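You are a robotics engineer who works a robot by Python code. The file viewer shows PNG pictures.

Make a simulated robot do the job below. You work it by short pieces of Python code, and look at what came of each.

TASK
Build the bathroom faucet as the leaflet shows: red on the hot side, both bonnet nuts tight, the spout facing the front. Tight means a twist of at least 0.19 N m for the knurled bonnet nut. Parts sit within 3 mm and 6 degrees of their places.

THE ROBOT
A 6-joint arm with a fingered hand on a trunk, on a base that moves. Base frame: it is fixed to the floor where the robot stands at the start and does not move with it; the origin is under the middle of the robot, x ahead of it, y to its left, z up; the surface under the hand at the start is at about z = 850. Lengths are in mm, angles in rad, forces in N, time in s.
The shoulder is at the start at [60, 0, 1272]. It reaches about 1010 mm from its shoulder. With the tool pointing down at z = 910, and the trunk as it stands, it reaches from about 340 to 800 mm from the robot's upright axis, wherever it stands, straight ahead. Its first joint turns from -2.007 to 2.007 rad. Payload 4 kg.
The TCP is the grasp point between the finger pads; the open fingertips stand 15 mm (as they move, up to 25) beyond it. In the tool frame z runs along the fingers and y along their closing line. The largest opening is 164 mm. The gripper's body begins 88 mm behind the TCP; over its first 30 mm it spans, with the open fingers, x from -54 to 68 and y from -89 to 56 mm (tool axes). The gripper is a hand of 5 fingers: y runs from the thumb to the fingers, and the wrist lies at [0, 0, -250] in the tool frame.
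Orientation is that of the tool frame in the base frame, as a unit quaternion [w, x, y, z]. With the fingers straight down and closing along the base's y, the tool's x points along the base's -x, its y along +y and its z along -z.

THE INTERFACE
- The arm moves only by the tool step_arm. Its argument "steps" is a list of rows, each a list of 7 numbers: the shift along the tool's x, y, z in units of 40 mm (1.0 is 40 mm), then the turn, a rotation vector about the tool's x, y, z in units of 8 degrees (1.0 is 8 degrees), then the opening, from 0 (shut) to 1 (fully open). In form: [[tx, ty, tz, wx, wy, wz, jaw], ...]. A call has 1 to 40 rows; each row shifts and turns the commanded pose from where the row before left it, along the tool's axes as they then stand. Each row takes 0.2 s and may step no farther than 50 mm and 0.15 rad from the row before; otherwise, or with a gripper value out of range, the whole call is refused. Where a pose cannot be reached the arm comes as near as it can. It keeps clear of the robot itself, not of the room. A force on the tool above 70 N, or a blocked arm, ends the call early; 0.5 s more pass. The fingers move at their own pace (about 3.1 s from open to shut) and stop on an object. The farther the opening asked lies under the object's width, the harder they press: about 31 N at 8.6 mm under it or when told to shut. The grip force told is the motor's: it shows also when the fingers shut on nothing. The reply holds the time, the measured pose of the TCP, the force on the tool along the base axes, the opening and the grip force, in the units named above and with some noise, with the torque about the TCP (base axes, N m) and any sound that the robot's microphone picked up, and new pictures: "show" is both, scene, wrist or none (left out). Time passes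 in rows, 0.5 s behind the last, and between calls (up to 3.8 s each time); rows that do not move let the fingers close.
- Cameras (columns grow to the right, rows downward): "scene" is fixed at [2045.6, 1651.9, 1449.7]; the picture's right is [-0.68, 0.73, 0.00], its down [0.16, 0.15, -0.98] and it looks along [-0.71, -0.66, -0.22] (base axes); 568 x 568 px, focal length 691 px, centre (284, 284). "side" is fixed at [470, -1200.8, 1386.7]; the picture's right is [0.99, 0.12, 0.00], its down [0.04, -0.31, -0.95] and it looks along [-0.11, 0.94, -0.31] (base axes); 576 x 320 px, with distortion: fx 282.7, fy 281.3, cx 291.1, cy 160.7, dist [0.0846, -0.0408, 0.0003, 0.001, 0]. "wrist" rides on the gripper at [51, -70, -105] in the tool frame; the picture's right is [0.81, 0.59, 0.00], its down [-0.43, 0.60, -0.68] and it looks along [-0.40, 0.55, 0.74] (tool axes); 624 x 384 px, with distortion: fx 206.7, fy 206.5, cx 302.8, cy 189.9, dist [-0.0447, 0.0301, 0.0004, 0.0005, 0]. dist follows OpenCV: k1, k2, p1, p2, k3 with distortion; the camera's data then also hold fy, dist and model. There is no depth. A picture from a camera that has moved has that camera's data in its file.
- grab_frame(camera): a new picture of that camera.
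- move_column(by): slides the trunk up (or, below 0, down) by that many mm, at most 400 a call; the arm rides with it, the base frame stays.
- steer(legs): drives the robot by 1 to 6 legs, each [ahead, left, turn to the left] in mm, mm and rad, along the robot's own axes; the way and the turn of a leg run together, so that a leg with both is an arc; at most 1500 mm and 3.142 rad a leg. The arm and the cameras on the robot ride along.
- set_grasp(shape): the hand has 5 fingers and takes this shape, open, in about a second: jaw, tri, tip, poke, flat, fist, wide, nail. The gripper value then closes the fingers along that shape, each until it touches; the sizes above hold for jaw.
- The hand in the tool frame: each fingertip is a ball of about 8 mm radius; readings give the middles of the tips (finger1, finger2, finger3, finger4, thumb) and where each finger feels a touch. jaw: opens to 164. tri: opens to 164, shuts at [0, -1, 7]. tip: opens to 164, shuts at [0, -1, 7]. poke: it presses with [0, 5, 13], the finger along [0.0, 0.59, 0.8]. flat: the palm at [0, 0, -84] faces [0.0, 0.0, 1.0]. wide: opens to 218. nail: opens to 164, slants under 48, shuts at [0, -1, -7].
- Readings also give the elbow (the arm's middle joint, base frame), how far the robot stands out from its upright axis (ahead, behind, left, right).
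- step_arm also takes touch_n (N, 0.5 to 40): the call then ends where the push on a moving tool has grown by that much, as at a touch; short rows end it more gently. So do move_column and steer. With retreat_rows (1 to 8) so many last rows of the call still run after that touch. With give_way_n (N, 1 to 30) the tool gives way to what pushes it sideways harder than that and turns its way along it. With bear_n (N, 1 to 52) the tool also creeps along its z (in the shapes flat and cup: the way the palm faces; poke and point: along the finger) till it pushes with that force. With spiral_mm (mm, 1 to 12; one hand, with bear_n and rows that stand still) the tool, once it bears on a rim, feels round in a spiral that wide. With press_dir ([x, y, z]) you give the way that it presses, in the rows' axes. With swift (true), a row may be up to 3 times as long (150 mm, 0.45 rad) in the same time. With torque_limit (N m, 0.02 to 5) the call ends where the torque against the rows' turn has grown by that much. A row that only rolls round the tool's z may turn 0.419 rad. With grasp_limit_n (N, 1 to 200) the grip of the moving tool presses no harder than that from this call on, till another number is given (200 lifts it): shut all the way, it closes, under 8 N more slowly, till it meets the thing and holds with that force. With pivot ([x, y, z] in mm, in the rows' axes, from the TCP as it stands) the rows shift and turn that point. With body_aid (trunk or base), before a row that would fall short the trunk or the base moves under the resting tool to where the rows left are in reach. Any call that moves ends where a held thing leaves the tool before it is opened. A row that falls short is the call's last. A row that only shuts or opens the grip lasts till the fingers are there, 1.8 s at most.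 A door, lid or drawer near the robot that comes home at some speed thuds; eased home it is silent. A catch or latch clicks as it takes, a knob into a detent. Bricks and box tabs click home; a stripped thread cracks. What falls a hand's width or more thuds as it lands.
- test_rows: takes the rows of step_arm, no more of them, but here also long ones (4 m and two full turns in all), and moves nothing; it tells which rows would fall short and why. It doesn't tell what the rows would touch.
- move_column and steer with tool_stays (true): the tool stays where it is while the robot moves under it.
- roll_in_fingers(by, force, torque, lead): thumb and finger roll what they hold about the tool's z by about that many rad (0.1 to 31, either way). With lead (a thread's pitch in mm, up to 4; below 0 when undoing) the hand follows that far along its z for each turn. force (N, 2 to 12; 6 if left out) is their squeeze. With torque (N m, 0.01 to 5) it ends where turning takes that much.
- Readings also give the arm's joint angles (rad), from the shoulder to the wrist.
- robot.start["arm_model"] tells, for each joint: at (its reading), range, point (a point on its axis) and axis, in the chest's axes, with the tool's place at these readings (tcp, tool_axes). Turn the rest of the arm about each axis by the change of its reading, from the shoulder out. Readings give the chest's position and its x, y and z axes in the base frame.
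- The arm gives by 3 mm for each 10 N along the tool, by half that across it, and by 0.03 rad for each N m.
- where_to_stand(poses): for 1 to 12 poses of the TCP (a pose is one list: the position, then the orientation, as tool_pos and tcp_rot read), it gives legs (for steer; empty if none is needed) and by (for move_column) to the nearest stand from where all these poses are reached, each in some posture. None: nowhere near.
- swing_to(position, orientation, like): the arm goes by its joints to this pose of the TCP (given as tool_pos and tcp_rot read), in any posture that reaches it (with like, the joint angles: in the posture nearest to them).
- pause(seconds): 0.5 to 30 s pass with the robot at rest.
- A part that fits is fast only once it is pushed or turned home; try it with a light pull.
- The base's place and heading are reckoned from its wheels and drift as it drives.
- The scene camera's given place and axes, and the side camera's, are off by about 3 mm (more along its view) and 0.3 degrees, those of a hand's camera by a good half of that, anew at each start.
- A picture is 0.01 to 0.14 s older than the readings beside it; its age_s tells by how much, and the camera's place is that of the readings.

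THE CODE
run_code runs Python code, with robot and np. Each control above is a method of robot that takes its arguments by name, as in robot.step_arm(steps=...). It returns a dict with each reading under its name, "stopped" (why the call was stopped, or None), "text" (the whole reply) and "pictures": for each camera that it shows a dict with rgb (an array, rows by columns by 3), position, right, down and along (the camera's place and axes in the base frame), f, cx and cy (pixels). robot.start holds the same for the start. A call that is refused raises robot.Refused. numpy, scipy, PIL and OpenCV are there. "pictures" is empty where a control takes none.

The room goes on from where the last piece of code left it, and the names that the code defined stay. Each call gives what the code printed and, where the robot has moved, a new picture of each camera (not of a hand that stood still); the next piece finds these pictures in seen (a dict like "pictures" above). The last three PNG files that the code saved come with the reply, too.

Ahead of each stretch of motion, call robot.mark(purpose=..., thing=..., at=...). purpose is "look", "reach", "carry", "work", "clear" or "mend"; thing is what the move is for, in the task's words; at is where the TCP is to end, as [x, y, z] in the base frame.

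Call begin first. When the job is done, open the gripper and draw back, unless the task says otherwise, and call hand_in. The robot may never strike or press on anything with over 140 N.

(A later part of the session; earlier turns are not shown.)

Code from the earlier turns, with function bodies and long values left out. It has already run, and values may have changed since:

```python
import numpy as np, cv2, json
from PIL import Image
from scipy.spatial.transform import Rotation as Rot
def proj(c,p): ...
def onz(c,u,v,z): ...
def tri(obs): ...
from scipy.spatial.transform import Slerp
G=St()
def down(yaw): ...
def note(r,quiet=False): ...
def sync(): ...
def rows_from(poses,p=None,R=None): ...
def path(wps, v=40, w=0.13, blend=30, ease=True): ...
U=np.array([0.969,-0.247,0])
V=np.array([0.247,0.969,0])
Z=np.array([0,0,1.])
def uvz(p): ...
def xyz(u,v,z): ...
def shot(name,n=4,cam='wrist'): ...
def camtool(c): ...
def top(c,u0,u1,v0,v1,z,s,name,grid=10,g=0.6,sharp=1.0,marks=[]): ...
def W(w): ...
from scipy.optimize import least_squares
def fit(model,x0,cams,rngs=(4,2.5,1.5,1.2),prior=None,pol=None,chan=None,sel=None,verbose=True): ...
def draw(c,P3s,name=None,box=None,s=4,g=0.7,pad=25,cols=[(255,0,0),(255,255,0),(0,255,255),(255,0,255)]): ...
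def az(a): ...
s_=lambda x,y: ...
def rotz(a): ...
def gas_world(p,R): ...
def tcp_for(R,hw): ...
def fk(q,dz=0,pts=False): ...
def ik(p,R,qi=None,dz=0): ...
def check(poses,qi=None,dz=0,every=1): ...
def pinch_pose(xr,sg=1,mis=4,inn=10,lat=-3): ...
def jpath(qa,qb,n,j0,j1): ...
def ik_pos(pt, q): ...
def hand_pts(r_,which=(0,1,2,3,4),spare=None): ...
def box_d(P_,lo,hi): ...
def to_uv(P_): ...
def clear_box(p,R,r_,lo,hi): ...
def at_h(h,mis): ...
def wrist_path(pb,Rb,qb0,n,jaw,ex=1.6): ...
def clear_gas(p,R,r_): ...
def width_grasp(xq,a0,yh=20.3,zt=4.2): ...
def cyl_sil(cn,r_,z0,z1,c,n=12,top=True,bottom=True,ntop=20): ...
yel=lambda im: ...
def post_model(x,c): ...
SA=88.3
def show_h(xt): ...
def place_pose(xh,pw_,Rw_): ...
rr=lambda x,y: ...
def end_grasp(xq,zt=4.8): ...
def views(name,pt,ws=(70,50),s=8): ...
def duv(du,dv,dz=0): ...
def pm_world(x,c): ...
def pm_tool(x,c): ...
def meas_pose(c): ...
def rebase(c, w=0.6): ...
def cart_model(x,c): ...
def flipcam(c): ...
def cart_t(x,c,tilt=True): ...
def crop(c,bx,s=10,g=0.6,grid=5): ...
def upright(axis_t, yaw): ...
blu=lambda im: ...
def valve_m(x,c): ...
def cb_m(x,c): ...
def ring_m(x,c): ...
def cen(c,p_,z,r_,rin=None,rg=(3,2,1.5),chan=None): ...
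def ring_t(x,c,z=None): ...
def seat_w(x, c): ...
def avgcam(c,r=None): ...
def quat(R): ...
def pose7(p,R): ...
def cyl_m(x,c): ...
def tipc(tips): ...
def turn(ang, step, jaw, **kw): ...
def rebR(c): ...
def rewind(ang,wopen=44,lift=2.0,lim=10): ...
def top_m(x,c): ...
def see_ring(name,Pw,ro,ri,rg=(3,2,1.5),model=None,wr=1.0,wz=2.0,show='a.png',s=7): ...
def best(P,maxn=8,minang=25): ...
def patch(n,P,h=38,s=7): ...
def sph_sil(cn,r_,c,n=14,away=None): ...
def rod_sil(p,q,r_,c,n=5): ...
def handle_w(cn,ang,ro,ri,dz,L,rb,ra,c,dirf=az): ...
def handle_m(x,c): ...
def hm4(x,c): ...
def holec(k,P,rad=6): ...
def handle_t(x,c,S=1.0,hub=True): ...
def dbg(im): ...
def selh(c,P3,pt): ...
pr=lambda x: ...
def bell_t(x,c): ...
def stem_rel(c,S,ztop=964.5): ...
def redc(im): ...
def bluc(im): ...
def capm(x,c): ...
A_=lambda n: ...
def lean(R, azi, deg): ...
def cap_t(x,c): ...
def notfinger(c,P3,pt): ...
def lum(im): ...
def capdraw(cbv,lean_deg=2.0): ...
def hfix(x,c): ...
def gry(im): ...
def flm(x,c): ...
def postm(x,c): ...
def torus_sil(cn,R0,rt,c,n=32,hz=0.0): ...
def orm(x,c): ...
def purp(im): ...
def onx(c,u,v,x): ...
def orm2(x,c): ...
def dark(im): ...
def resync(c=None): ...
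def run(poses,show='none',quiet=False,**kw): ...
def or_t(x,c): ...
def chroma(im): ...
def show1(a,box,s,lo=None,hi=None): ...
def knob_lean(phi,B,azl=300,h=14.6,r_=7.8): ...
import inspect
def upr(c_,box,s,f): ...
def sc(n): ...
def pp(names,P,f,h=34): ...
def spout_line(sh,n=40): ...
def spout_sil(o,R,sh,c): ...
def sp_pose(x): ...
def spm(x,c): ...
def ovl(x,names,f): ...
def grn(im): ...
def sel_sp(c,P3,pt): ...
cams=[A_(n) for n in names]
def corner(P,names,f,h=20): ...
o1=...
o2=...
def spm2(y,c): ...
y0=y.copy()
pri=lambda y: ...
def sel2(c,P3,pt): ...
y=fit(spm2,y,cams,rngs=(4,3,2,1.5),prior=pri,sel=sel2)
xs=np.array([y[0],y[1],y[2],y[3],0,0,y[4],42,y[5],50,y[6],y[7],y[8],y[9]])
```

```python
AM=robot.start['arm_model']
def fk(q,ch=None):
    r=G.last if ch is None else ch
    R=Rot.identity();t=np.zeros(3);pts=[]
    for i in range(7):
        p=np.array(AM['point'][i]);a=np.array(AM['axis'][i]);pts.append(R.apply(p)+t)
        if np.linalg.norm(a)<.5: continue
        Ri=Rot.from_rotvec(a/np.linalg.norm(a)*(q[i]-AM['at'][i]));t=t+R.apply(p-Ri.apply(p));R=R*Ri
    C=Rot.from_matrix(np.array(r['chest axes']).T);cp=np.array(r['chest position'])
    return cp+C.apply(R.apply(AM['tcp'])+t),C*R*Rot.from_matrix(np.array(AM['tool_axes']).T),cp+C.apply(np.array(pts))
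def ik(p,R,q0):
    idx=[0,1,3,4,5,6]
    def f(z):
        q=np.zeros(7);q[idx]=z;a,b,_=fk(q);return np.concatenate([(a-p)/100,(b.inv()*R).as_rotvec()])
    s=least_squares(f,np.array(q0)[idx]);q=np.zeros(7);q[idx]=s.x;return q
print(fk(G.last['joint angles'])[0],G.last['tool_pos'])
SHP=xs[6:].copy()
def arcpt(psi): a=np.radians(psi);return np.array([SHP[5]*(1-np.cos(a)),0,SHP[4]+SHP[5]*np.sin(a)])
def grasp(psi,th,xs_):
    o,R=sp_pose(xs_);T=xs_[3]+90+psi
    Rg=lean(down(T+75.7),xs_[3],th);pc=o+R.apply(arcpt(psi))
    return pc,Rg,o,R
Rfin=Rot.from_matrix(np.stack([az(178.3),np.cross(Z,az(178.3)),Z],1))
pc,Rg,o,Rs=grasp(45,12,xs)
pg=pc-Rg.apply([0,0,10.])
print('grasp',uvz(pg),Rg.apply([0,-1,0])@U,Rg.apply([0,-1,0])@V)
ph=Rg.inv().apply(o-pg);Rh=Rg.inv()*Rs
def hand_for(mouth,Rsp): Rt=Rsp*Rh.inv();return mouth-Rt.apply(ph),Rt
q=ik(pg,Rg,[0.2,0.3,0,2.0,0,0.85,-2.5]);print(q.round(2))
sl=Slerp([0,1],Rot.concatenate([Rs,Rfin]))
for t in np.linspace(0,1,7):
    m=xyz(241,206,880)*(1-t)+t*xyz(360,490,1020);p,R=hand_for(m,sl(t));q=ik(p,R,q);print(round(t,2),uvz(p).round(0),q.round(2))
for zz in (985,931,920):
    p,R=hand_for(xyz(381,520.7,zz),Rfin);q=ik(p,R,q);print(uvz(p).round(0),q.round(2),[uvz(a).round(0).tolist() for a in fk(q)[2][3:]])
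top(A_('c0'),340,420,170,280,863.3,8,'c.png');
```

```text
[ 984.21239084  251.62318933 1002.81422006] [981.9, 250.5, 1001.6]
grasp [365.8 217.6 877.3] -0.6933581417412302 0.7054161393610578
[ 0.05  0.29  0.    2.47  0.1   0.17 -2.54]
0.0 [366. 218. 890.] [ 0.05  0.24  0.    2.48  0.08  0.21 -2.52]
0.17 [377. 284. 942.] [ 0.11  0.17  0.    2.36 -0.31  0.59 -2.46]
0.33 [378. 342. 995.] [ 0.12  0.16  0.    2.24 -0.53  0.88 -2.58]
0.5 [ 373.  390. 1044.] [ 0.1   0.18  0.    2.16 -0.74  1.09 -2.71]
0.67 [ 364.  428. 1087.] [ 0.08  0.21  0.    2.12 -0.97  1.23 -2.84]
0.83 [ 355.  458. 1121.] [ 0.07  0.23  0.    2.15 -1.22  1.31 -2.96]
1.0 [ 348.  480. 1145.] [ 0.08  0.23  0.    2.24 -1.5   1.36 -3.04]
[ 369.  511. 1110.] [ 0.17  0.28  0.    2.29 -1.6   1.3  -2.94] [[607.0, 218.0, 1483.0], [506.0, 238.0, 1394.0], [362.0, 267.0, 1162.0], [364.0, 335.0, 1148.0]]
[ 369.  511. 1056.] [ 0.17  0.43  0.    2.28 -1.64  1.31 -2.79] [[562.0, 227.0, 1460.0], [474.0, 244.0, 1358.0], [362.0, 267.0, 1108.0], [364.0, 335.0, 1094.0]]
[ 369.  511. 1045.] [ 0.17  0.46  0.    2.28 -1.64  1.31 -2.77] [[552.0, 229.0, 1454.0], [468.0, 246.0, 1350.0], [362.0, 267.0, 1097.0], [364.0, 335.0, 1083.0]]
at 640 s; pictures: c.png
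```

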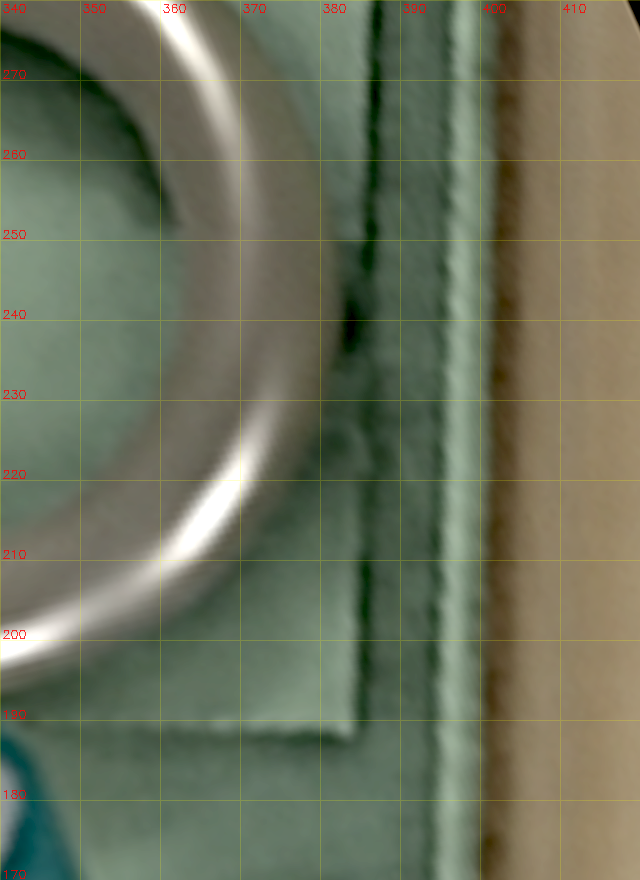

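```python
def seg(p,q,r,n=8): return [(np.array(p,float)*(1-t)+np.array(q,float)*t,r) for t in np.linspace(0,1,n)]
def hand_spheres(rt=18,park=(94,118)):
    S={}
    fd=lambda a:np.array([np.sin(np.radians(a)),-np.cos(np.radians(a)),0.])
    zt=np.array([0,0,1.])
    for nm,a in [('th',0),('f2',144),('f3',-144)]:
        d=fd(a);S[nm]=seg(d*45-88*zt,d*(46+rt*.25)-43*zt,12)+seg(d*(46+rt*.25)-43*zt,d*(rt+9)-13*zt,10.5)+seg(d*(rt+9)-13*zt,d*rt+7*zt,9.5)
    for nm,a in [('f1',72),('f4',-72)]:
        d=fd(a);S[nm]=[]
        for rr in park:
            zz=np.interp(rr,[94,118],[5,-10]);rk=np.interp(rr,[94,118],[72,84])
            S[nm]+=seg(d*45-88*zt,d*rk-45*zt,12)+seg(d*rk-45*zt,d*rr+zz*zt,10)
    S['palm']=[(fd(a)*46+zz*zt,10.5) for a in range(0,360,10) for zz in np.arange(-94,-260,-12)]
    S['cam']=seg([51,-70,-105],[51,-70,-125],20,3)
    return S
def obst():
    O={}
    for nm,s in [('C',(378.3,426.3)),('H',(383.7,616))]:
        O['cap'+nm]=[(xyz(s[0],s[1],992)+6.5*az(a),3) for a in range(0,360,30)]
        O['arm'+nm]=sum([seg(xyz(s[0],s[1],975),xyz(s[0],s[1],975)+az(SA+a)*25,5.5,5) for a in (0,90,180,270)],[])
        O['bell'+nm]=[(xyz(s[0],s[1],zz)+20*az(a),4) for a in range(0,360,15) for zz in (961,945,930)]
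    O['knob']=seg(xyz(403,520.4,992),xyz(403,520.4,999),7.5,3);O['rod']=seg(xyz(403,520.4,925),xyz(403,520.4,990),3,20)
    O['post']=seg(xyz(381,520.7,925),xyz(381,520.7,952),9.5,6)
    O['stone']=[(xyz(u_,v_,910),5) for u_ in range(335,420,8) for v_ in range(375,670,8)]
    return {k:(np.array([a for a,b in v]),np.array([b for a,b in v])) for k,v in O.items()}
OB=obst()
def clear(p,R,S,skip=()):
    out=[]
    for k,v in S.items():
        P=p+R.apply(np.array([a for a,b in v]));r=np.array([b for a,b in v])
        for k2,(Q,r2) in OB.items():
            if (k,k2) in skip: continue
            out.append((round(float((np.linalg.norm(P[:,None]-Q[None],axis=2)-r[:,None]-r2[None]).min()),1),k,k2))
    return sorted(out)[:3]
ch=dict(G.last);ch['chest position']=list(np.array(G.last['chest position'])+70*Z)
_fk=fk
def ik2(p,R,q0,ch):
    idx=[0,1,3,4,5,6]
    def f(z):
        q=np.zeros(7);q[idx]=z;a,b,_=fk(q,ch);return np.concatenate([(a-p)/100,(b.inv()*R).as_rotvec()])
    s=least_squares(f,np.array(q0)[idx]);q=np.zeros(7);q[idx]=s.x;return q
for psi,th in [(45,7),(45,4),(48,7),(42,9)]:
    pc,Rg,o,Rs=grasp(psi,th,xs);pg=pc-Rg.apply([0,0,9.]);ph=Rg.inv().apply(o-pg);Rh=Rg.inv()*Rs
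    S=hand_spheres();P_,T_,r_,_,_=spout_line(SHP);S['spout']=[(ph+Rh.apply(a),b) for a,b in zip(P_,r_)]
    q=ik2(pg,Rg,[0.2,0.3,0,2.0,0,0.85,-2.5],ch);print(psi,th,q.round(2))
    for zz in (1015,985,960,945,931,922):
        p,R=hand_for(xyz(381,520.7,zz),Rfin);q=ik2(p,R,[0.17,0.3,0,2.28,-1.6,1.3,-2.8],ch);print('  ',zz,uvz(p).round(0),q.round(2),clear(p,R,S,skip=[('spout','post'),('spout','stone'),('spout','knob'),('spout','rod')]))
```

```text
45 7 [ 0.05  0.54  0.    2.37  0.08  0.11 -2.51]
   1015 [ 369.  512. 1139.] [ 0.16  0.45  0.    2.28 -1.67  1.4  -2.77] [(35.5, 'f4', 'knob'), (46.6, 'f4', 'rod'), (63.2, 'spout', 'armC')]
   985 [ 369.  512. 1109.] [ 0.16  0.54  0.    2.27 -1.68  1.4  -2.7 ] [(14.1, 'f4', 'knob'), (26.4, 'f4', 'rod'), (44.8, 'f4', 'capC')]
   960 [ 369.  512. 1084.] [ 0.16  0.61  0.    2.25 -1.69  1.41 -2.64] [(-0.2, 'f4', 'knob'), (7.2, 'f4', 'rod'), (26.3, 'f4', 'capC')]
   945 [ 369.  512. 1069.] [ 0.16  0.66  0.    2.23 -1.7   1.41 -2.61] [(0.9, 'f4', 'knob'), (4.2, 'f4', 'rod'), (15.8, 'f4', 'capC')]
   931 [ 369.  512. 1055.] [ 0.16  0.7   0.    2.22 -1.7   1.42 -2.58] [(4.3, 'f4', 'rod'), (6.3, 'f4', 'capC'), (9.3, 'f4', 'knob')]
   922 [ 369.  512. 1046.] [ 0.16  0.72  0.    2.21 -1.7   1.42 -2.57] [(0.0, 'f4', 'capC'), (4.2, 'f4', 'rod'), (7.2, 'f4', 'armC')]
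45 4 [ 0.04  0.55  0.    2.33  0.03  0.19 -2.46]
   1015 [ 369.  512. 1139.] [ 0.16  0.49  0.    2.28 -1.69  1.45 -2.73] [(31.3, 'f4', 'knob'), (42.7, 'f4', 'rod'), (63.2, 'spout', 'armC')]
   985 [ 369.  512. 1109.] [ 0.16  0.58  0.    2.26 -1.7   1.46 -2.66] [(11.8, 'f4', 'knob'), (23.4, 'f4', 'rod'), (44.0, 'f4', 'capC')]
   960 [ 369.  512. 1084.] [ 0.16  0.65  0.    2.23 -1.71  1.46 -2.61] [(-3.7, 'f4', 'knob'), (3.9, 'f4', 'rod'), (25.3, 'f4', 'capC')]
   945 [ 369.  512. 1069.] [ 0.16  0.69  0.    2.22 -1.71  1.47 -2.58] [(-2.0, 'f4', 'knob'), (0.9, 'f4', 'rod'), (14.2, 'f4', 'capC')]
   931 [ 369.  512. 1055.] [ 0.16  0.74  0.    2.2  -1.71  1.47 -2.56] [(0.8, 'f4', 'rod'), (4.0, 'f4', 'capC'), (7.7, 'f4', 'knob')]
   922 [ 369.  512. 1046.] [ 0.16  0.76  0.    2.19 -1.71  1.47 -2.54] [(-2.2, 'f4', 'capC'), (0.8, 'f4', 'rod'), (2.8, 'palm', 'capC')]
48 7 [ 0.05  0.53  0.    2.37  0.09  0.11 -2.58]
   1015 [ 368.  512. 1141.] [ 0.16  0.45  0.    2.28 -1.67  1.4  -2.82] [(39.9, 'f4', 'knob'), (51.2, 'f4', 'rod'), (63.2, 'spout', 'armC')]
   985 [ 368.  512. 1111.] [ 0.16  0.54  0.    2.26 -1.68  1.4  -2.75] [(18.0, 'f4', 'knob'), (30.4, 'f4', 'rod'), (48.7, 'f4', 'capC')]
   960 [ 368.  512. 1086.] [ 0.16  0.61  0.    2.24 -1.69  1.41 -2.7 ] [(1.9, 'f4', 'knob'), (10.5, 'f4', 'rod'), (29.8, 'f4', 'capC')]
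   945 [ 368.  512. 1071.] [ 0.16  0.65  0.    2.23 -1.69  1.41 -2.67] [(1.4, 'f4', 'knob'), (5.7, 'f4', 'rod'), (19.0, 'f4', 'capC')]
   931 [ 368.  512. 1057.] [ 0.16  0.69  0.    2.22 -1.7   1.42 -2.64] [(5.7, 'f4', 'rod'), (7.6, 'f4', 'knob'), (9.2, 'f4', 'capC')]
   922 [ 368.  512. 1048.] [ 0.16  0.72  0.    2.21 -1.7   1.42 -2.62] [(2.8, 'f4', 'capC'), (5.7, 'f4', 'rod'), (9.5, 'f4', 'armC')]
42 9 [ 0.04  0.53  0.    2.39  0.18  0.06 -2.56]
   1015 [ 371.  512. 1138.] [ 0.16  0.43  0.    2.29 -1.66  1.36 -2.73] [(34.6, 'f4', 'knob'), (45.4, 'f4', 'rod'), (61.7, 'f4', 'armC')]
   985 [ 371.  512. 1108.] [ 0.16  0.51  0.    2.27 -1.67  1.37 -2.66] [(12.6, 'f4', 'knob'), (24.5, 'f4', 'rod'), (41.7, 'f4', 'armC')]
   960 [ 371.  512. 1083.] [ 0.16  0.59  0.    2.26 -1.68  1.37 -2.6 ] [(1.4, 'f4', 'knob'), (7.2, 'f4', 'rod'), (23.4, 'f4', 'capC')]
   945 [ 371.  512. 1068.] [ 0.16  0.63  0.    2.24 -1.69  1.38 -2.57] [(3.6, 'f4', 'knob'), (5.8, 'f4', 'rod'), (13.2, 'f4', 'capC')]
   931 [ 371.  512. 1054.] [ 0.16  0.67  0.    2.23 -1.69  1.38 -2.54] [(4.0, 'f4', 'capC'), (5.8, 'f4', 'rod'), (9.0, 'f4', 'armC')]
   922 [ 371.  512. 1045.] [ 0.16  0.7   0.    2.22 -1.7   1.38 -2.53] [(-1.7, 'f4', 'capC'), (5.3, 'f4', 'armC'), (5.8, 'f4', 'rod')]
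at 640 s; pictures: none, as the robot has not moved
```

```python
for psi,th in [(45,12),(47,12),(45,14)]:
    pc,Rg,o,Rs=grasp(psi,th,xs);pg=pc-Rg.apply([0,0,10.5]);ph=Rg.inv().apply(o-pg);Rh=Rg.inv()*Rs
    S=hand_spheres()
    for zz in (985,960,950,931,922):
        p,R=hand_for(xyz(381,520.7,zz),Rfin);q=ik2(p,R,[0.17,0.3,0,2.28,-1.6,1.3,-2.8],ch);print(psi,th,zz,q.round(2),clear(p,R,S))
p0=G.p.copy();R0=G.R
robot.mark(purpose='clear',thing='lift rod knob',at=[float(x) for x in np.array(G.last['tool_pos'])+62*Z])
r=run([(p0+1.5*Z,R0,0),(p0+3.0*Z,R0,0)])
r=run([(G.p.copy(),G.R,W(31))],grasp_limit_n=200)
assert r['grip_width']>24
c=shot('n22',2)
r=note(robot.move_column(by=60));sync()
c,cs=views('n23',xyz(403+30,520,990),ws=(50,45),s=9)
resync(c);print(uvz(G.p))
```

```text
45 12 985 [ 0.17  0.47  0.    2.28 -1.64  1.31 -2.76] [(20.2, 'f4', 'knob'), (31.9, 'f4', 'rod'), (44.9, 'f4', 'capC')]
45 12 960 [ 0.17  0.55  0.    2.26 -1.66  1.32 -2.7 ] [(7.6, 'f4', 'knob'), (14.8, 'f4', 'rod'), (26.9, 'f4', 'capC')]
45 12 950 [ 0.17  0.57  0.    2.26 -1.66  1.32 -2.67] [(7.4, 'f4', 'knob'), (12.0, 'f4', 'rod'), (20.5, 'f4', 'capC')]
45 12 931 [ 0.17  0.63  0.    2.24 -1.68  1.32 -2.63] [(8.3, 'f4', 'capC'), (11.9, 'f4', 'rod'), (12.7, 'f4', 'armC')]
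45 12 922 [ 0.17  0.66  0.    2.23 -1.68  1.33 -2.61] [(2.8, 'f4', 'capC'), (7.0, 'f4', 'armC'), (11.8, 'f4', 'bellC')]
47 12 985 [ 0.17  0.47  0.    2.27 -1.64  1.31 -2.79] [(22.4, 'f4', 'knob'), (34.2, 'f4', 'rod'), (47.8, 'f4', 'capC')]
47 12 960 [ 0.17  0.54  0.    2.26 -1.66  1.32 -2.74] [(8.6, 'f4', 'knob'), (16.4, 'f4', 'rod'), (29.5, 'f4', 'capC')]
47 12 950 [ 0.17  0.57  0.    2.25 -1.66  1.32 -2.71] [(7.9, 'f4', 'knob'), (12.9, 'f4', 'rod'), (23.0, 'f4', 'capC')]
47 12 931 [ 0.17  0.63  0.    2.24 -1.67  1.32 -2.67] [(10.5, 'f4', 'capC'), (12.4, 'f4', 'rod'), (12.6, 'f4', 'knob')]
47 12 922 [ 0.17  0.65  0.    2.23 -1.68  1.33 -2.65] [(4.9, 'f4', 'capC'), (8.5, 'f4', 'armC'), (12.4, 'f4', 'rod')]
45 14 985 [ 0.17  0.45  0.    2.28 -1.63  1.28 -2.78] [(22.6, 'f4', 'knob'), (34.1, 'f4', 'rod'), (44.6, 'f4', 'capC')]
45 14 960 [ 0.17  0.52  0.    2.27 -1.65  1.28 -2.72] [(10.4, 'f4', 'knob'), (17.5, 'f4', 'rod'), (27.7, 'f4', 'capC')]
45 14 950 [ 0.17  0.55  0.    2.26 -1.65  1.28 -2.7 ] [(10.1, 'f4', 'knob'), (14.7, 'f4', 'rod'), (20.9, 'f4', 'capC')]
45 14 931 [ 0.17  0.6   0.    2.25 -1.66  1.29 -2.66] [(9.3, 'f4', 'capC'), (12.6, 'f4', 'armC'), (14.6, 'f4', 'rod')]
45 14 922 [ 0.17  0.63  0.    2.24 -1.67  1.29 -2.64] [(4.2, 'f4', 'capC'), (7.2, 'f4', 'armC'), (13.2, 'f4', 'bellC')]
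{'t': 640.6, 'stopped': None, 'tool_pos': [981.5, 251.3, 1002.6], 'wrist_force': [-0.6, -0.1, 4.0], 'wrist_torque': [-0.02, 0.04, -0.03], 'grip_width': 12.3, 'finger_force': 22.1}
   yaw/tilt [83.9 -2.3 -1.6] joints [0.724, 0.274, 0.0, 1.997, -0.059, 0.855, -0.857]
    touch : [None, [5.0, 5.4, 6.9], [-4.1, 5.1, 5.6], None, [0.2, -8.4, 4.9]]
    joints allow a turn about the tool's z of : [3.84, -2.094]
    stops so far : 1, the hardest at 89 N
{'t': 642.7, 'stopped': None, 'tool_pos': [981.3, 251.7, 1002.4], 'wrist_force': [0.6, -0.5, -0.2], 'wrist_torque': [0.03, 0.01, 0.01], 'grip_width': 30.7, 'finger_force': 0.1}
   yaw/tilt [83.9 -2.4 -1.5] joints [0.724, 0.276, 0.0, 1.995, -0.061, 0.859, -0.857]
    mean force : [-0.28, 0.05, 0.26]
    joints allow a turn about the tool's z of : [3.84, -2.094]
    stops so far : 1, the hardest at 89 N
{'t': 644.0, 'stopped': None, 'tool_pos': [981.7, 251.1, 1062.5], 'wrist_force': [-0.4, -0.3, 0.1], 'wrist_torque': [-0.02, -0.01, 0.0], 'grip_width': 30.7, 'finger_force': 0.0}
   yaw/tilt [83.9 -2.2 -1.5] joints [0.726, 0.276, 0.0, 1.995, -0.061, 0.857, -0.857]
    stops so far : 1, the hardest at 89 N
[ 402.2  521.9 1062.5]
at 644 s; pictures: scene, wrist, side, a.png, b.png
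```

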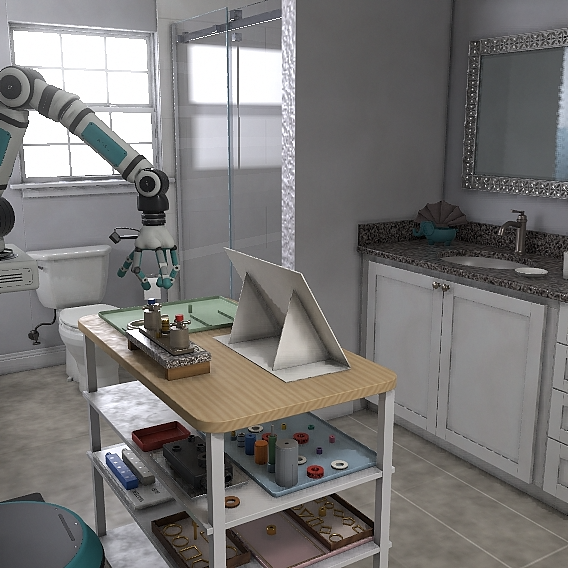

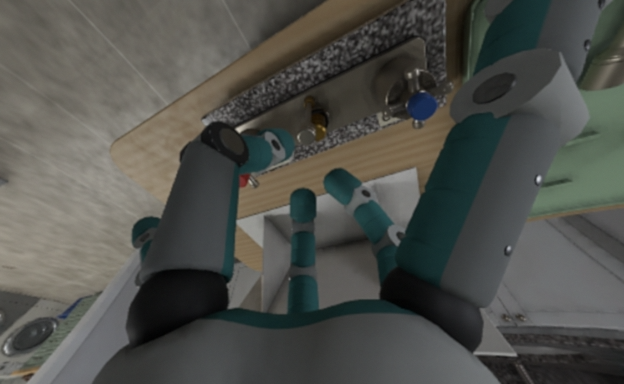

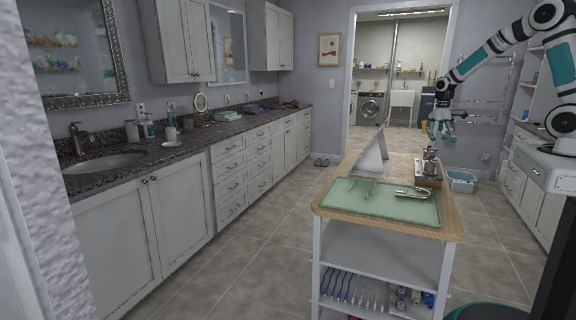

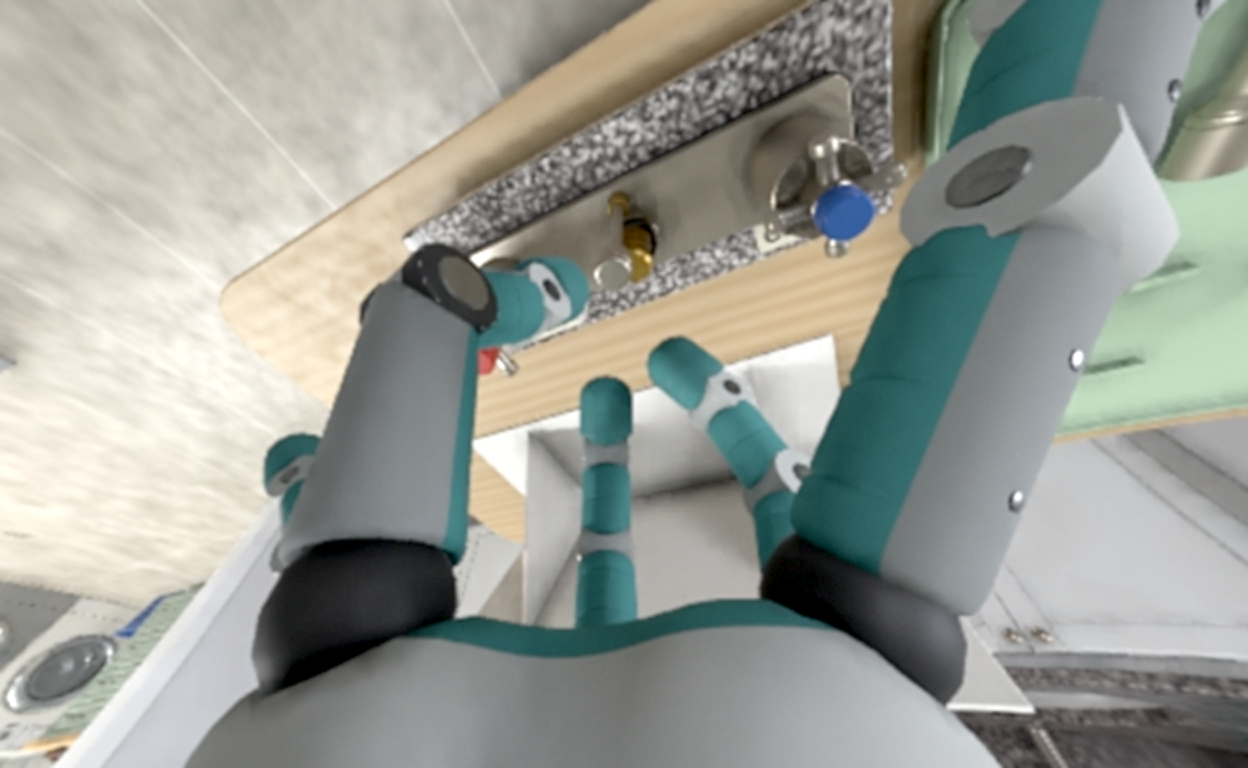

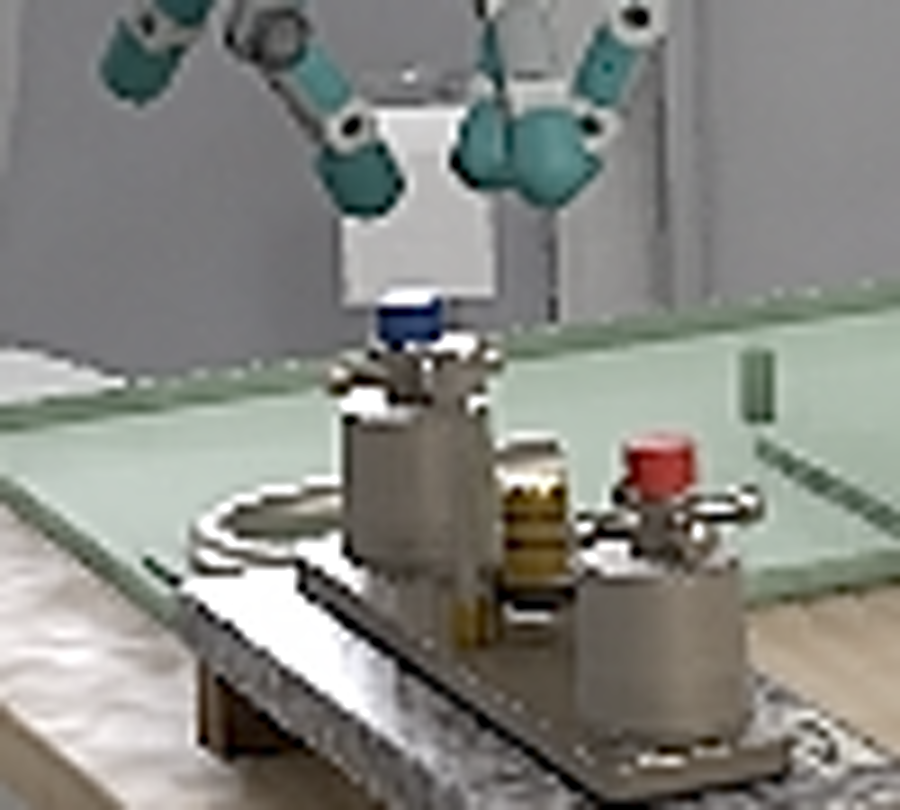

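```python
PSI,TH=46,12
pc,Rg,o,Rs=grasp(PSI,TH,xs)
nrm=az(xs[3]+PSI-90)
pg=pc+1.0*nrm-Rg.apply([0,0,10.5]);print(uvz(pg))
sl=Slerp([0,1],Rot.concatenate([G.R,Rg]))
pre=pg-Rg.apply([0,0,34.])
wps=[(xyz(395,380,1058),sl(0.35),W(32)),(xyz(380,255,985),sl(0.8),W(32)),(pre+20*Z,Rg,W(32)),(pre,Rg,W(32),8)]
ps=path(wps,v=34,w=0.13)
t=robot.test_rows(steps=rows_from(ps));print(len(ps),t['text'][:400])
S=hand_spheres(24,park=(118,));print(min(clear(p,R,S)[0] for p,R,j in ps))
G.ps=ps
```

```text
[367.1 217.3 877.8]
21 every row is in reach
fingertips at the last pose, as now bent (base frame): [[956.0, 54.0, 911.0], [898.0, -45.0, 900.0], [875.0, -60.0, 903.0], [768.0, -66.0, 944.0], [865.0, -16.0, 908.0]]
(37.7, 'f1', 'stone')
at 644 s; pictures: scene, wrist, side
```

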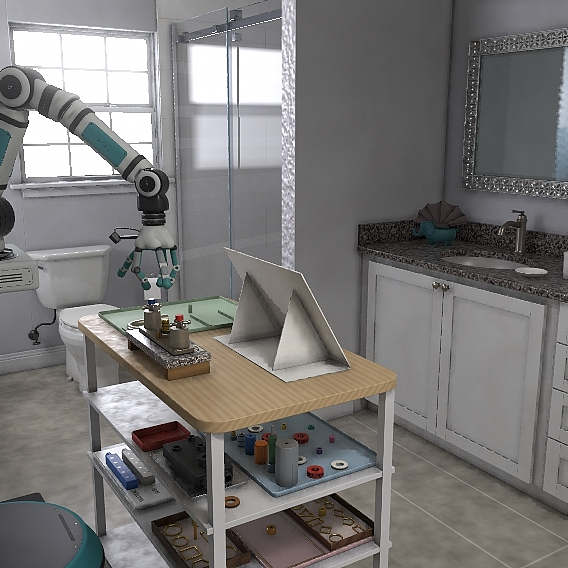

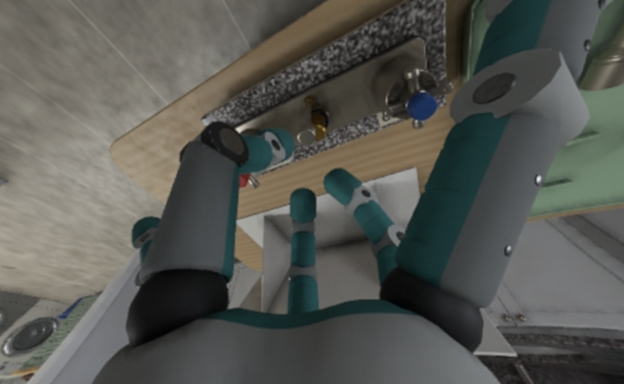

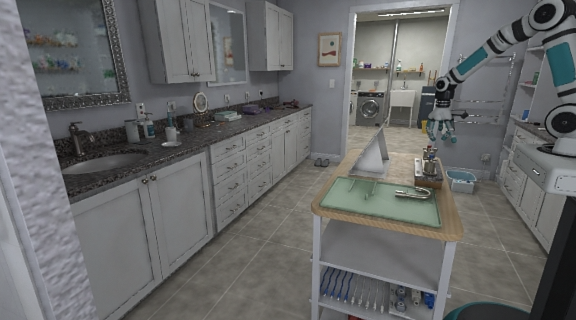

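```python
q=np.array(G.last['joint angles'])
for i,(p,R,j) in enumerate(G.ps+[(pg-Rg.apply([0,0,d]),Rg,0) for d in (20,10,0)]):
    q=ik(p,R,q)
    if i%2==0 or i>17: print(i,uvz(p).round(0),q.round(2))
```

```text
0 [ 402.  510. 1062.] [ 0.7   0.26  0.    2.02 -0.06  0.84 -0.9 ]
2 [ 399.  464. 1061.] [ 0.62  0.17  0.    2.14 -0.08  0.78 -1.05]
4 [ 397.  417. 1059.] [ 0.52  0.1   0.    2.24 -0.08  0.72 -1.21]
6 [ 394.  374. 1054.] [ 0.42  0.04  0.    2.33 -0.09  0.67 -1.36]
8 [ 390.  342. 1036.] [ 0.35  0.05  0.    2.39 -0.09  0.58 -1.53]
10 [ 387.  310. 1017.] [ 0.27  0.06  0.    2.44 -0.09  0.49 -1.71]
12 [383. 278. 999.] [ 0.19  0.09  0.    2.48 -0.08  0.4  -1.89]
14 [379. 249. 977.] [ 0.12  0.14  0.    2.5  -0.05  0.31 -2.1 ]
16 [376. 228. 946.] [ 0.08  0.24  0.    2.5   0.03  0.19 -2.39]
18 [374. 217. 923.] [ 0.05  0.32  0.    2.5   0.14  0.12 -2.6 ]
19 [374. 217. 915.] [ 0.05  0.34  0.    2.49  0.18  0.1  -2.64]
20 [374. 217. 911.] [ 0.05  0.36  0.    2.49  0.2   0.09 -2.66]
21 [371. 217. 897.] [ 0.05  0.41  0.    2.47  0.33  0.05 -2.79]
22 [369. 217. 888.] [ 0.05  0.45  0.    2.46  0.57  0.03 -3.02]
23 [367. 217. 878.] [ 0.05  0.48  0.    2.45  1.32  0.02 -3.78]
at 644 s; pictures: none, as the robot has not moved
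```

```python
pre=pg+32*Z
wps=[(xyz(395,380,1058),sl(0.38),W(32)),(xyz(374,240,1005),sl(0.9),W(32)),(pre+62*Z,Rg,W(32)),(pre+45*Z,Rg,W(32),9)]
ps=path(wps,v=34,w=0.13)
t=robot.test_rows(steps=rows_from(ps));assert 'every row is in reach' in t['text']
robot.mark(purpose='reach',thing='spout',at=[float(x) for x in pg])
r=run(ps)
c=shot('s0',3)
r=note(robot.move_column(by=-45));sync()
c,cs=views('s1',xyz(370+30,220,880),ws=(50,45),s=9)
resync(c);print(uvz(G.p),uvz(pre))
```

```text
{'t': 649.4, 'stopped': None, 'tool_pos': [871.9, -36.2, 955.3], 'wrist_force': [-1.0, -0.5, 0.2], 'wrist_torque': [0.0, -0.03, 0.02], 'grip_width': 30.7, 'finger_force': 0.1}
   yaw/tilt [-147.5   -8.2   -8.9] joints [0.054, 0.223, 0.0, 2.487, 0.08, 0.222, -2.538]
    joints allow a turn about the tool's z of : [5.585, -0.524]
    stops so far : 1, the hardest at 89 N
{'t': 650.5, 'stopped': None, 'tool_pos': [872.1, -36.1, 911.1], 'wrist_force': [-1.3, 0.2, -1.0], 'wrist_torque': [-0.01, 0.05, 0.01], 'grip_width': 30.7, 'finger_force': 0.0}
   yaw/tilt [-147.5   -8.2   -8.9] joints [0.054, 0.222, 0.0, 2.487, 0.079, 0.223, -2.536]
    stops so far : 1, the hardest at 89 N
[366.9 215.7 910.7] [367.1 217.3 909.8]
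at 651 s; pictures: scene, wrist, side, a.png, b.png
```

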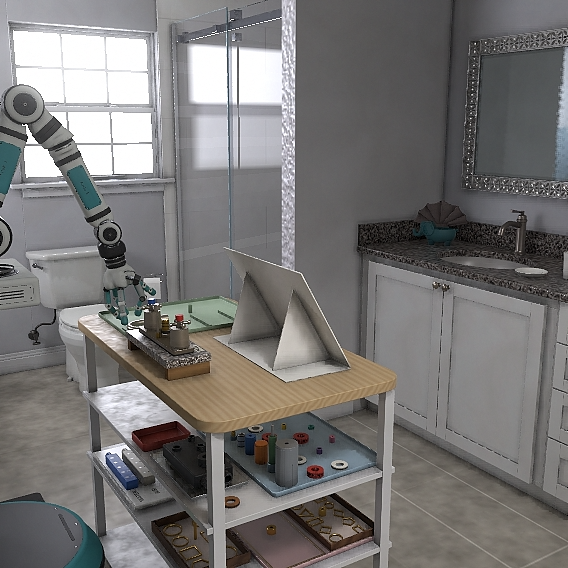

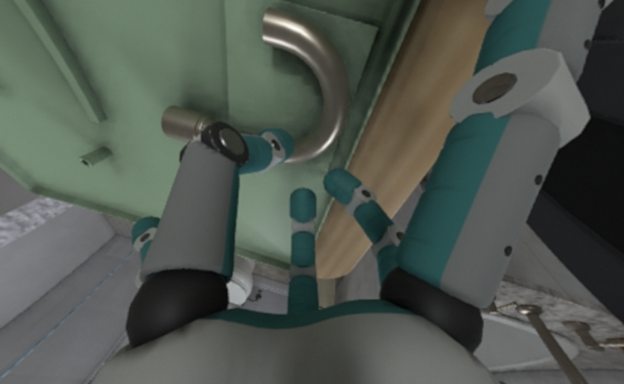

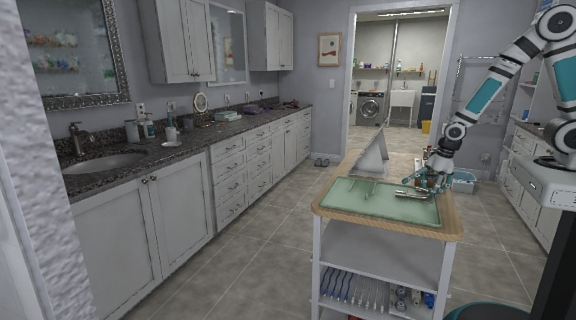

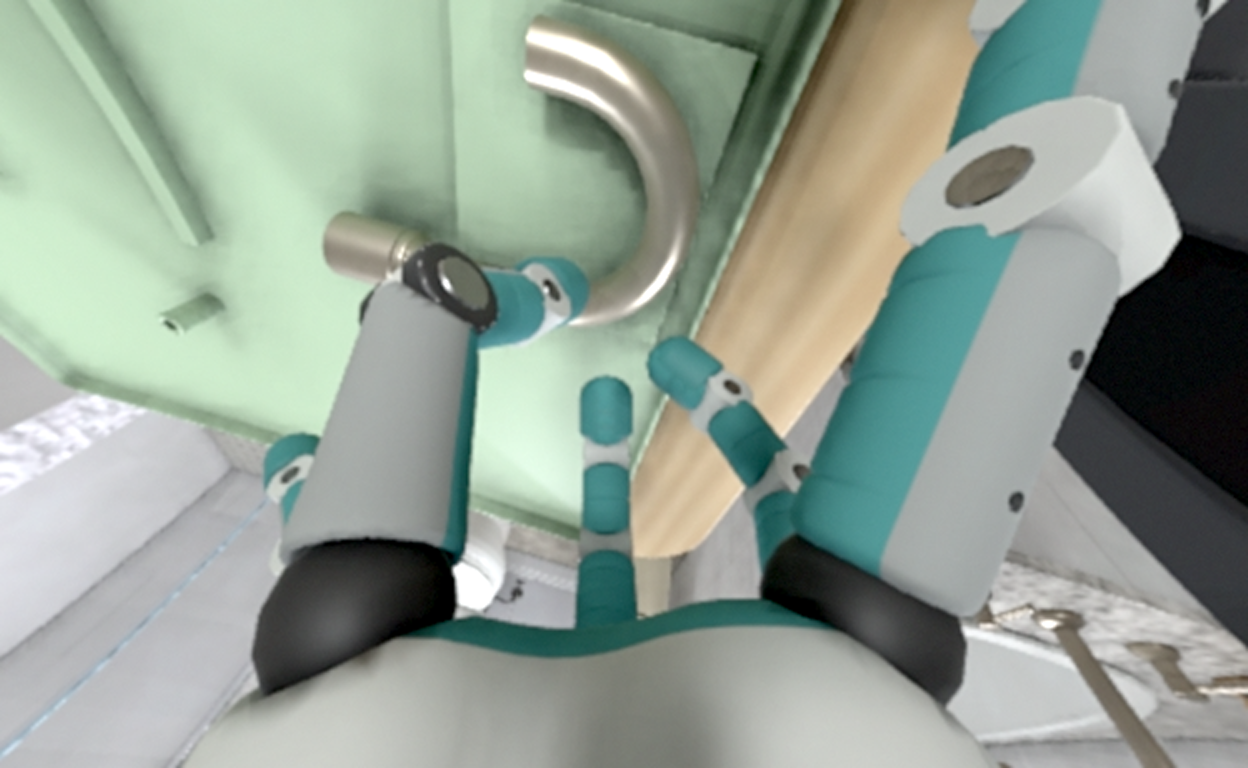

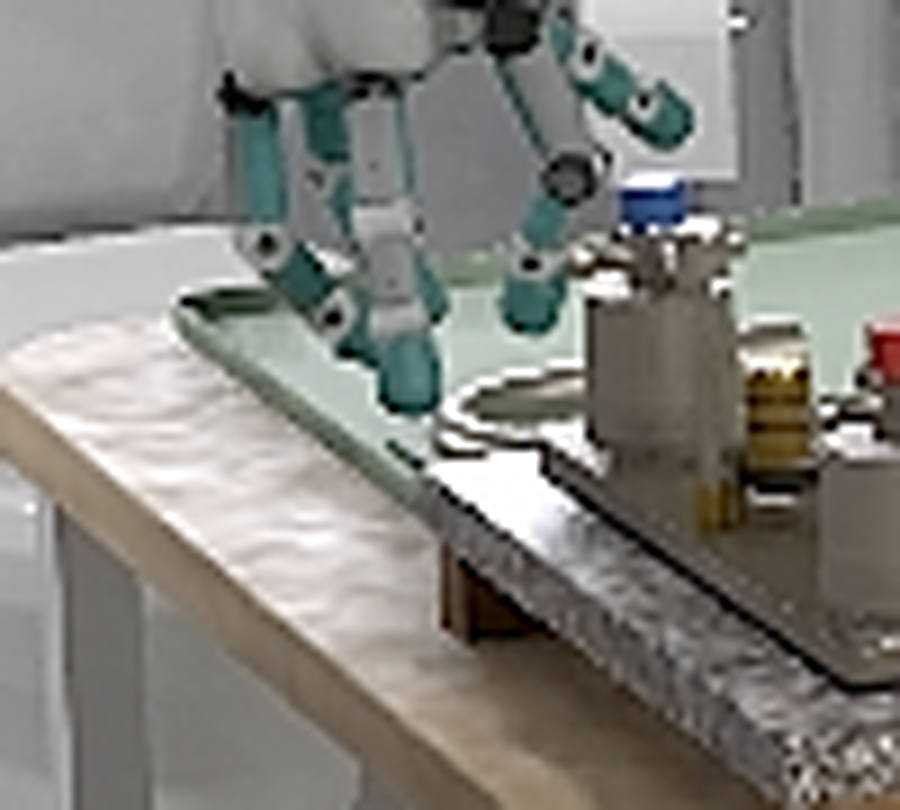

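```python
cs2=[A_('s0'),A_('s1')]
y=np.array([240.6,205.8,867.6,0,12.5,8.8,95,40,178,14.]);y0=y.copy()
pri=lambda y:(y-y0)/np.array([20,20,0.5,10,.5,1,20,10,15,8])*0.5
y=fit(spm2,y,cs2,rngs=(5,4,3,2,1.5,1.2),prior=pri,sel=sel2);print(y.round(2))
yb=fit(spm2,y,cs2*3+cams,rngs=(3,2,1.5),prior=pri,sel=sel2,verbose=False);print(yb.round(2))
xs1=np.array([y[0],y[1],y[2],y[3],0,0,y[4],42,y[5],50,y[6],y[7],y[8],y[9]])
for n,f in [('s0','a.png'),('s1','b.png')]:
    k=A_(n);draw(k,[spm(xs1,k)[0]],f,s=5,pad=12)
```

```text
fit n [104, 99] rms px 0.44
[240.95 205.94 867.88  -1.55  12.89   8.94  92.58  41.53 179.35  13.13]
[240.77 205.81 868.1   -0.68  12.62   8.81  93.8   40.82 176.58  14.92]
at 651 s; pictures: a.png, b.png
```

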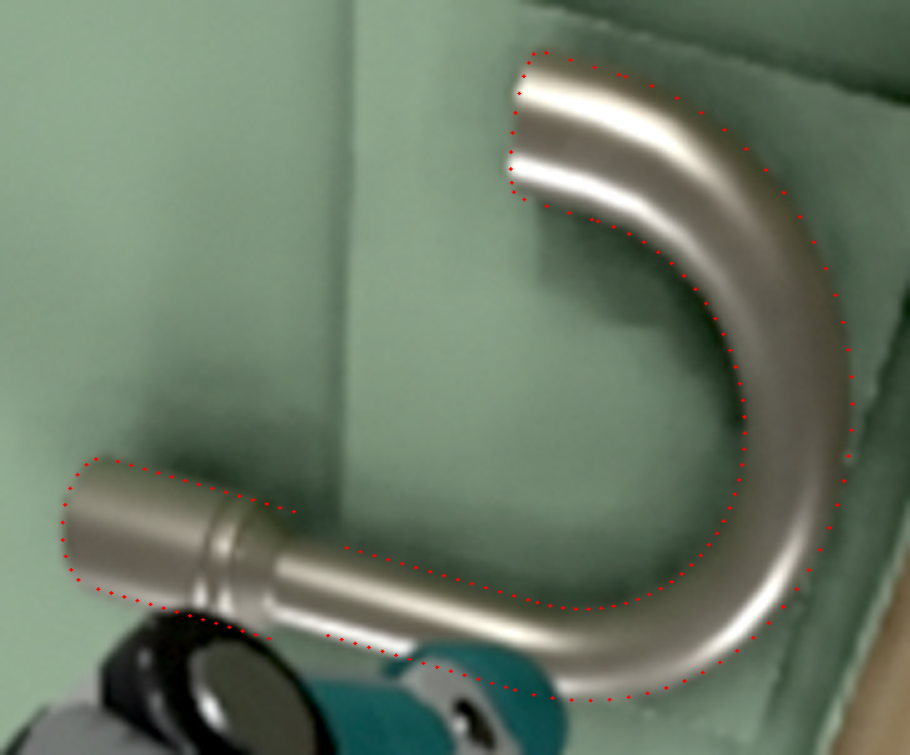

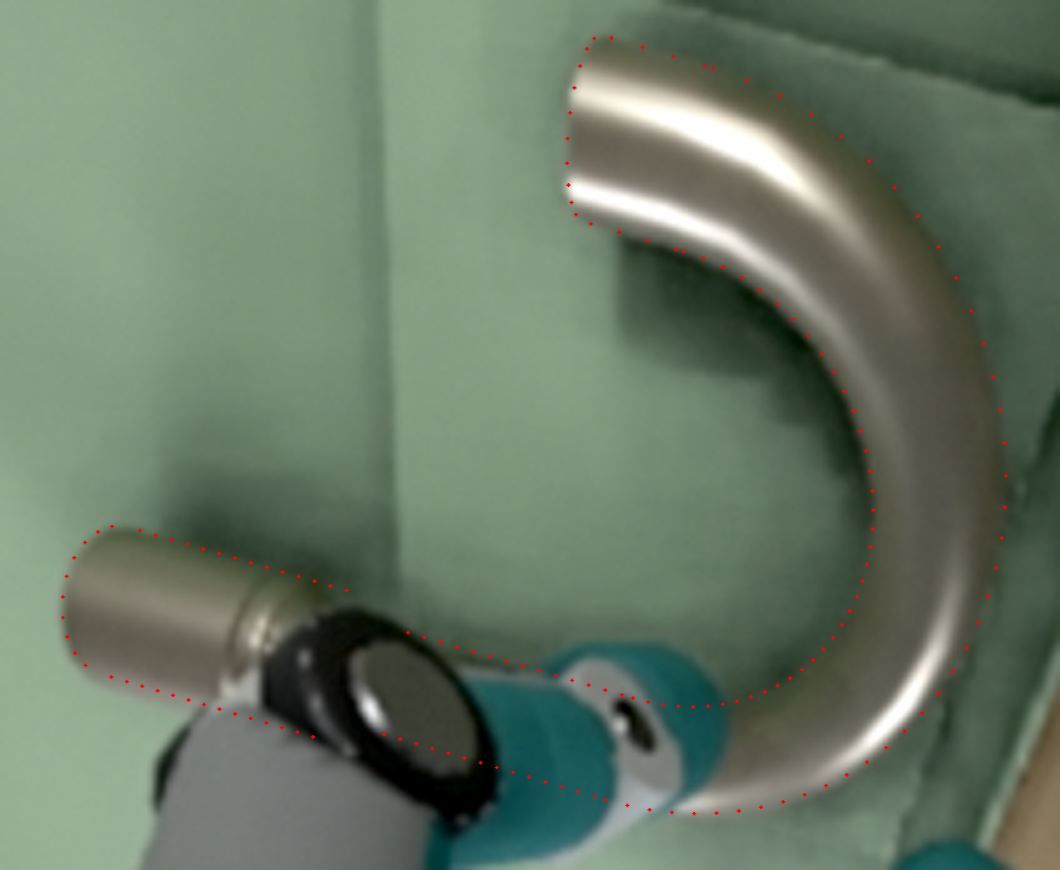

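```python
xs=xs1.copy();xs[7]=36;xs[9]=44;SHP=xs[6:].copy()
o,Rs=sp_pose(xs)
T=np.degrees(np.arctan2(G.R.apply([0,-1,0])@V,G.R.apply([0,-1,0])@U));psi=T-90-xs[3];print(T,psi)
pc=o+Rs.apply(arcpt(psi));nrm=az(T+180)
# the hand's axis at the tips' level over the tube's middle, 0.8 mm outward
axp=pc+0.8*nrm;axp[2]=871.5
pg=axp-G.R.apply([0,0,6.5]);print(uvz(pg),uvz(G.p))
tips=np.array(G.last['fingertips']);print([uvz(pg+G.R.apply(t_)).round(1) for t_ in tips])
R0=G.R
ps=path([(pg+12*Z,R0,G.j,8),(pg-1.0*Z,R0,G.j,3)],ease=False)
r=run(ps,touch_n=2.5)
c,cs=views('s2',xyz(370+30,220,880),ws=(50,45),s=9)
print(uvz(camtool(avgcam(c))[0]),[uvz(np.array(r['tool_pos'])+G.R.apply(t_)).round(1) for t_ in r['fingertips']])
```

```text
135.54971186614017 47.09533348951232
[366.2 215.3 877.9] [366.9 215.7 910.7]
[array([418.8, 322.4, 878.7]), array([387.4, 212.1, 867.2]), array([368.5, 192.3, 869.9]), array([265.2, 159.5, 910.6]), array([346.8, 230.8, 874.4])]
{'t': 653.0, 'stopped': "stopped in row 7: the force on the tool changed by as much as was asked; the commanded pose now lies on the row's line, as far along as the tool got", 'tool_pos': [870.9, -36.8, 879.7], 'wrist_force': [-0.5, -0.3, 1.5], 'wrist_torque': [-0.05, -0.03, 0.02], 'grip_width': 30.6, 'finger_force': 0.1}
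   yaw/tilt [-147.5   -8.2   -8.9] joints [0.052, 0.328, 0.0, 2.475, 0.131, 0.129, -2.587]
    touch : [None, [18.1, 21.3, 11.2], None, None, None]
    joints allow a turn about the tool's z of : [5.585, -0.524]
    stops so far : 1, the hardest at 89 N
    stopped in row 7 : the force on the tool changed by as much as was asked; the commanded pose now lies on the row's line, as far along as the tool got
[365.6 215.3 879. ] [array([418.7, 322.3, 880.6]), array([386.1, 211.8, 869.1]), array([368.4, 192.3, 871.7]), array([265. , 159.5, 912.4]), array([346.7, 230.8, 876.2])]
at 653 s; pictures: scene, wrist, side, a.png, b.png
```

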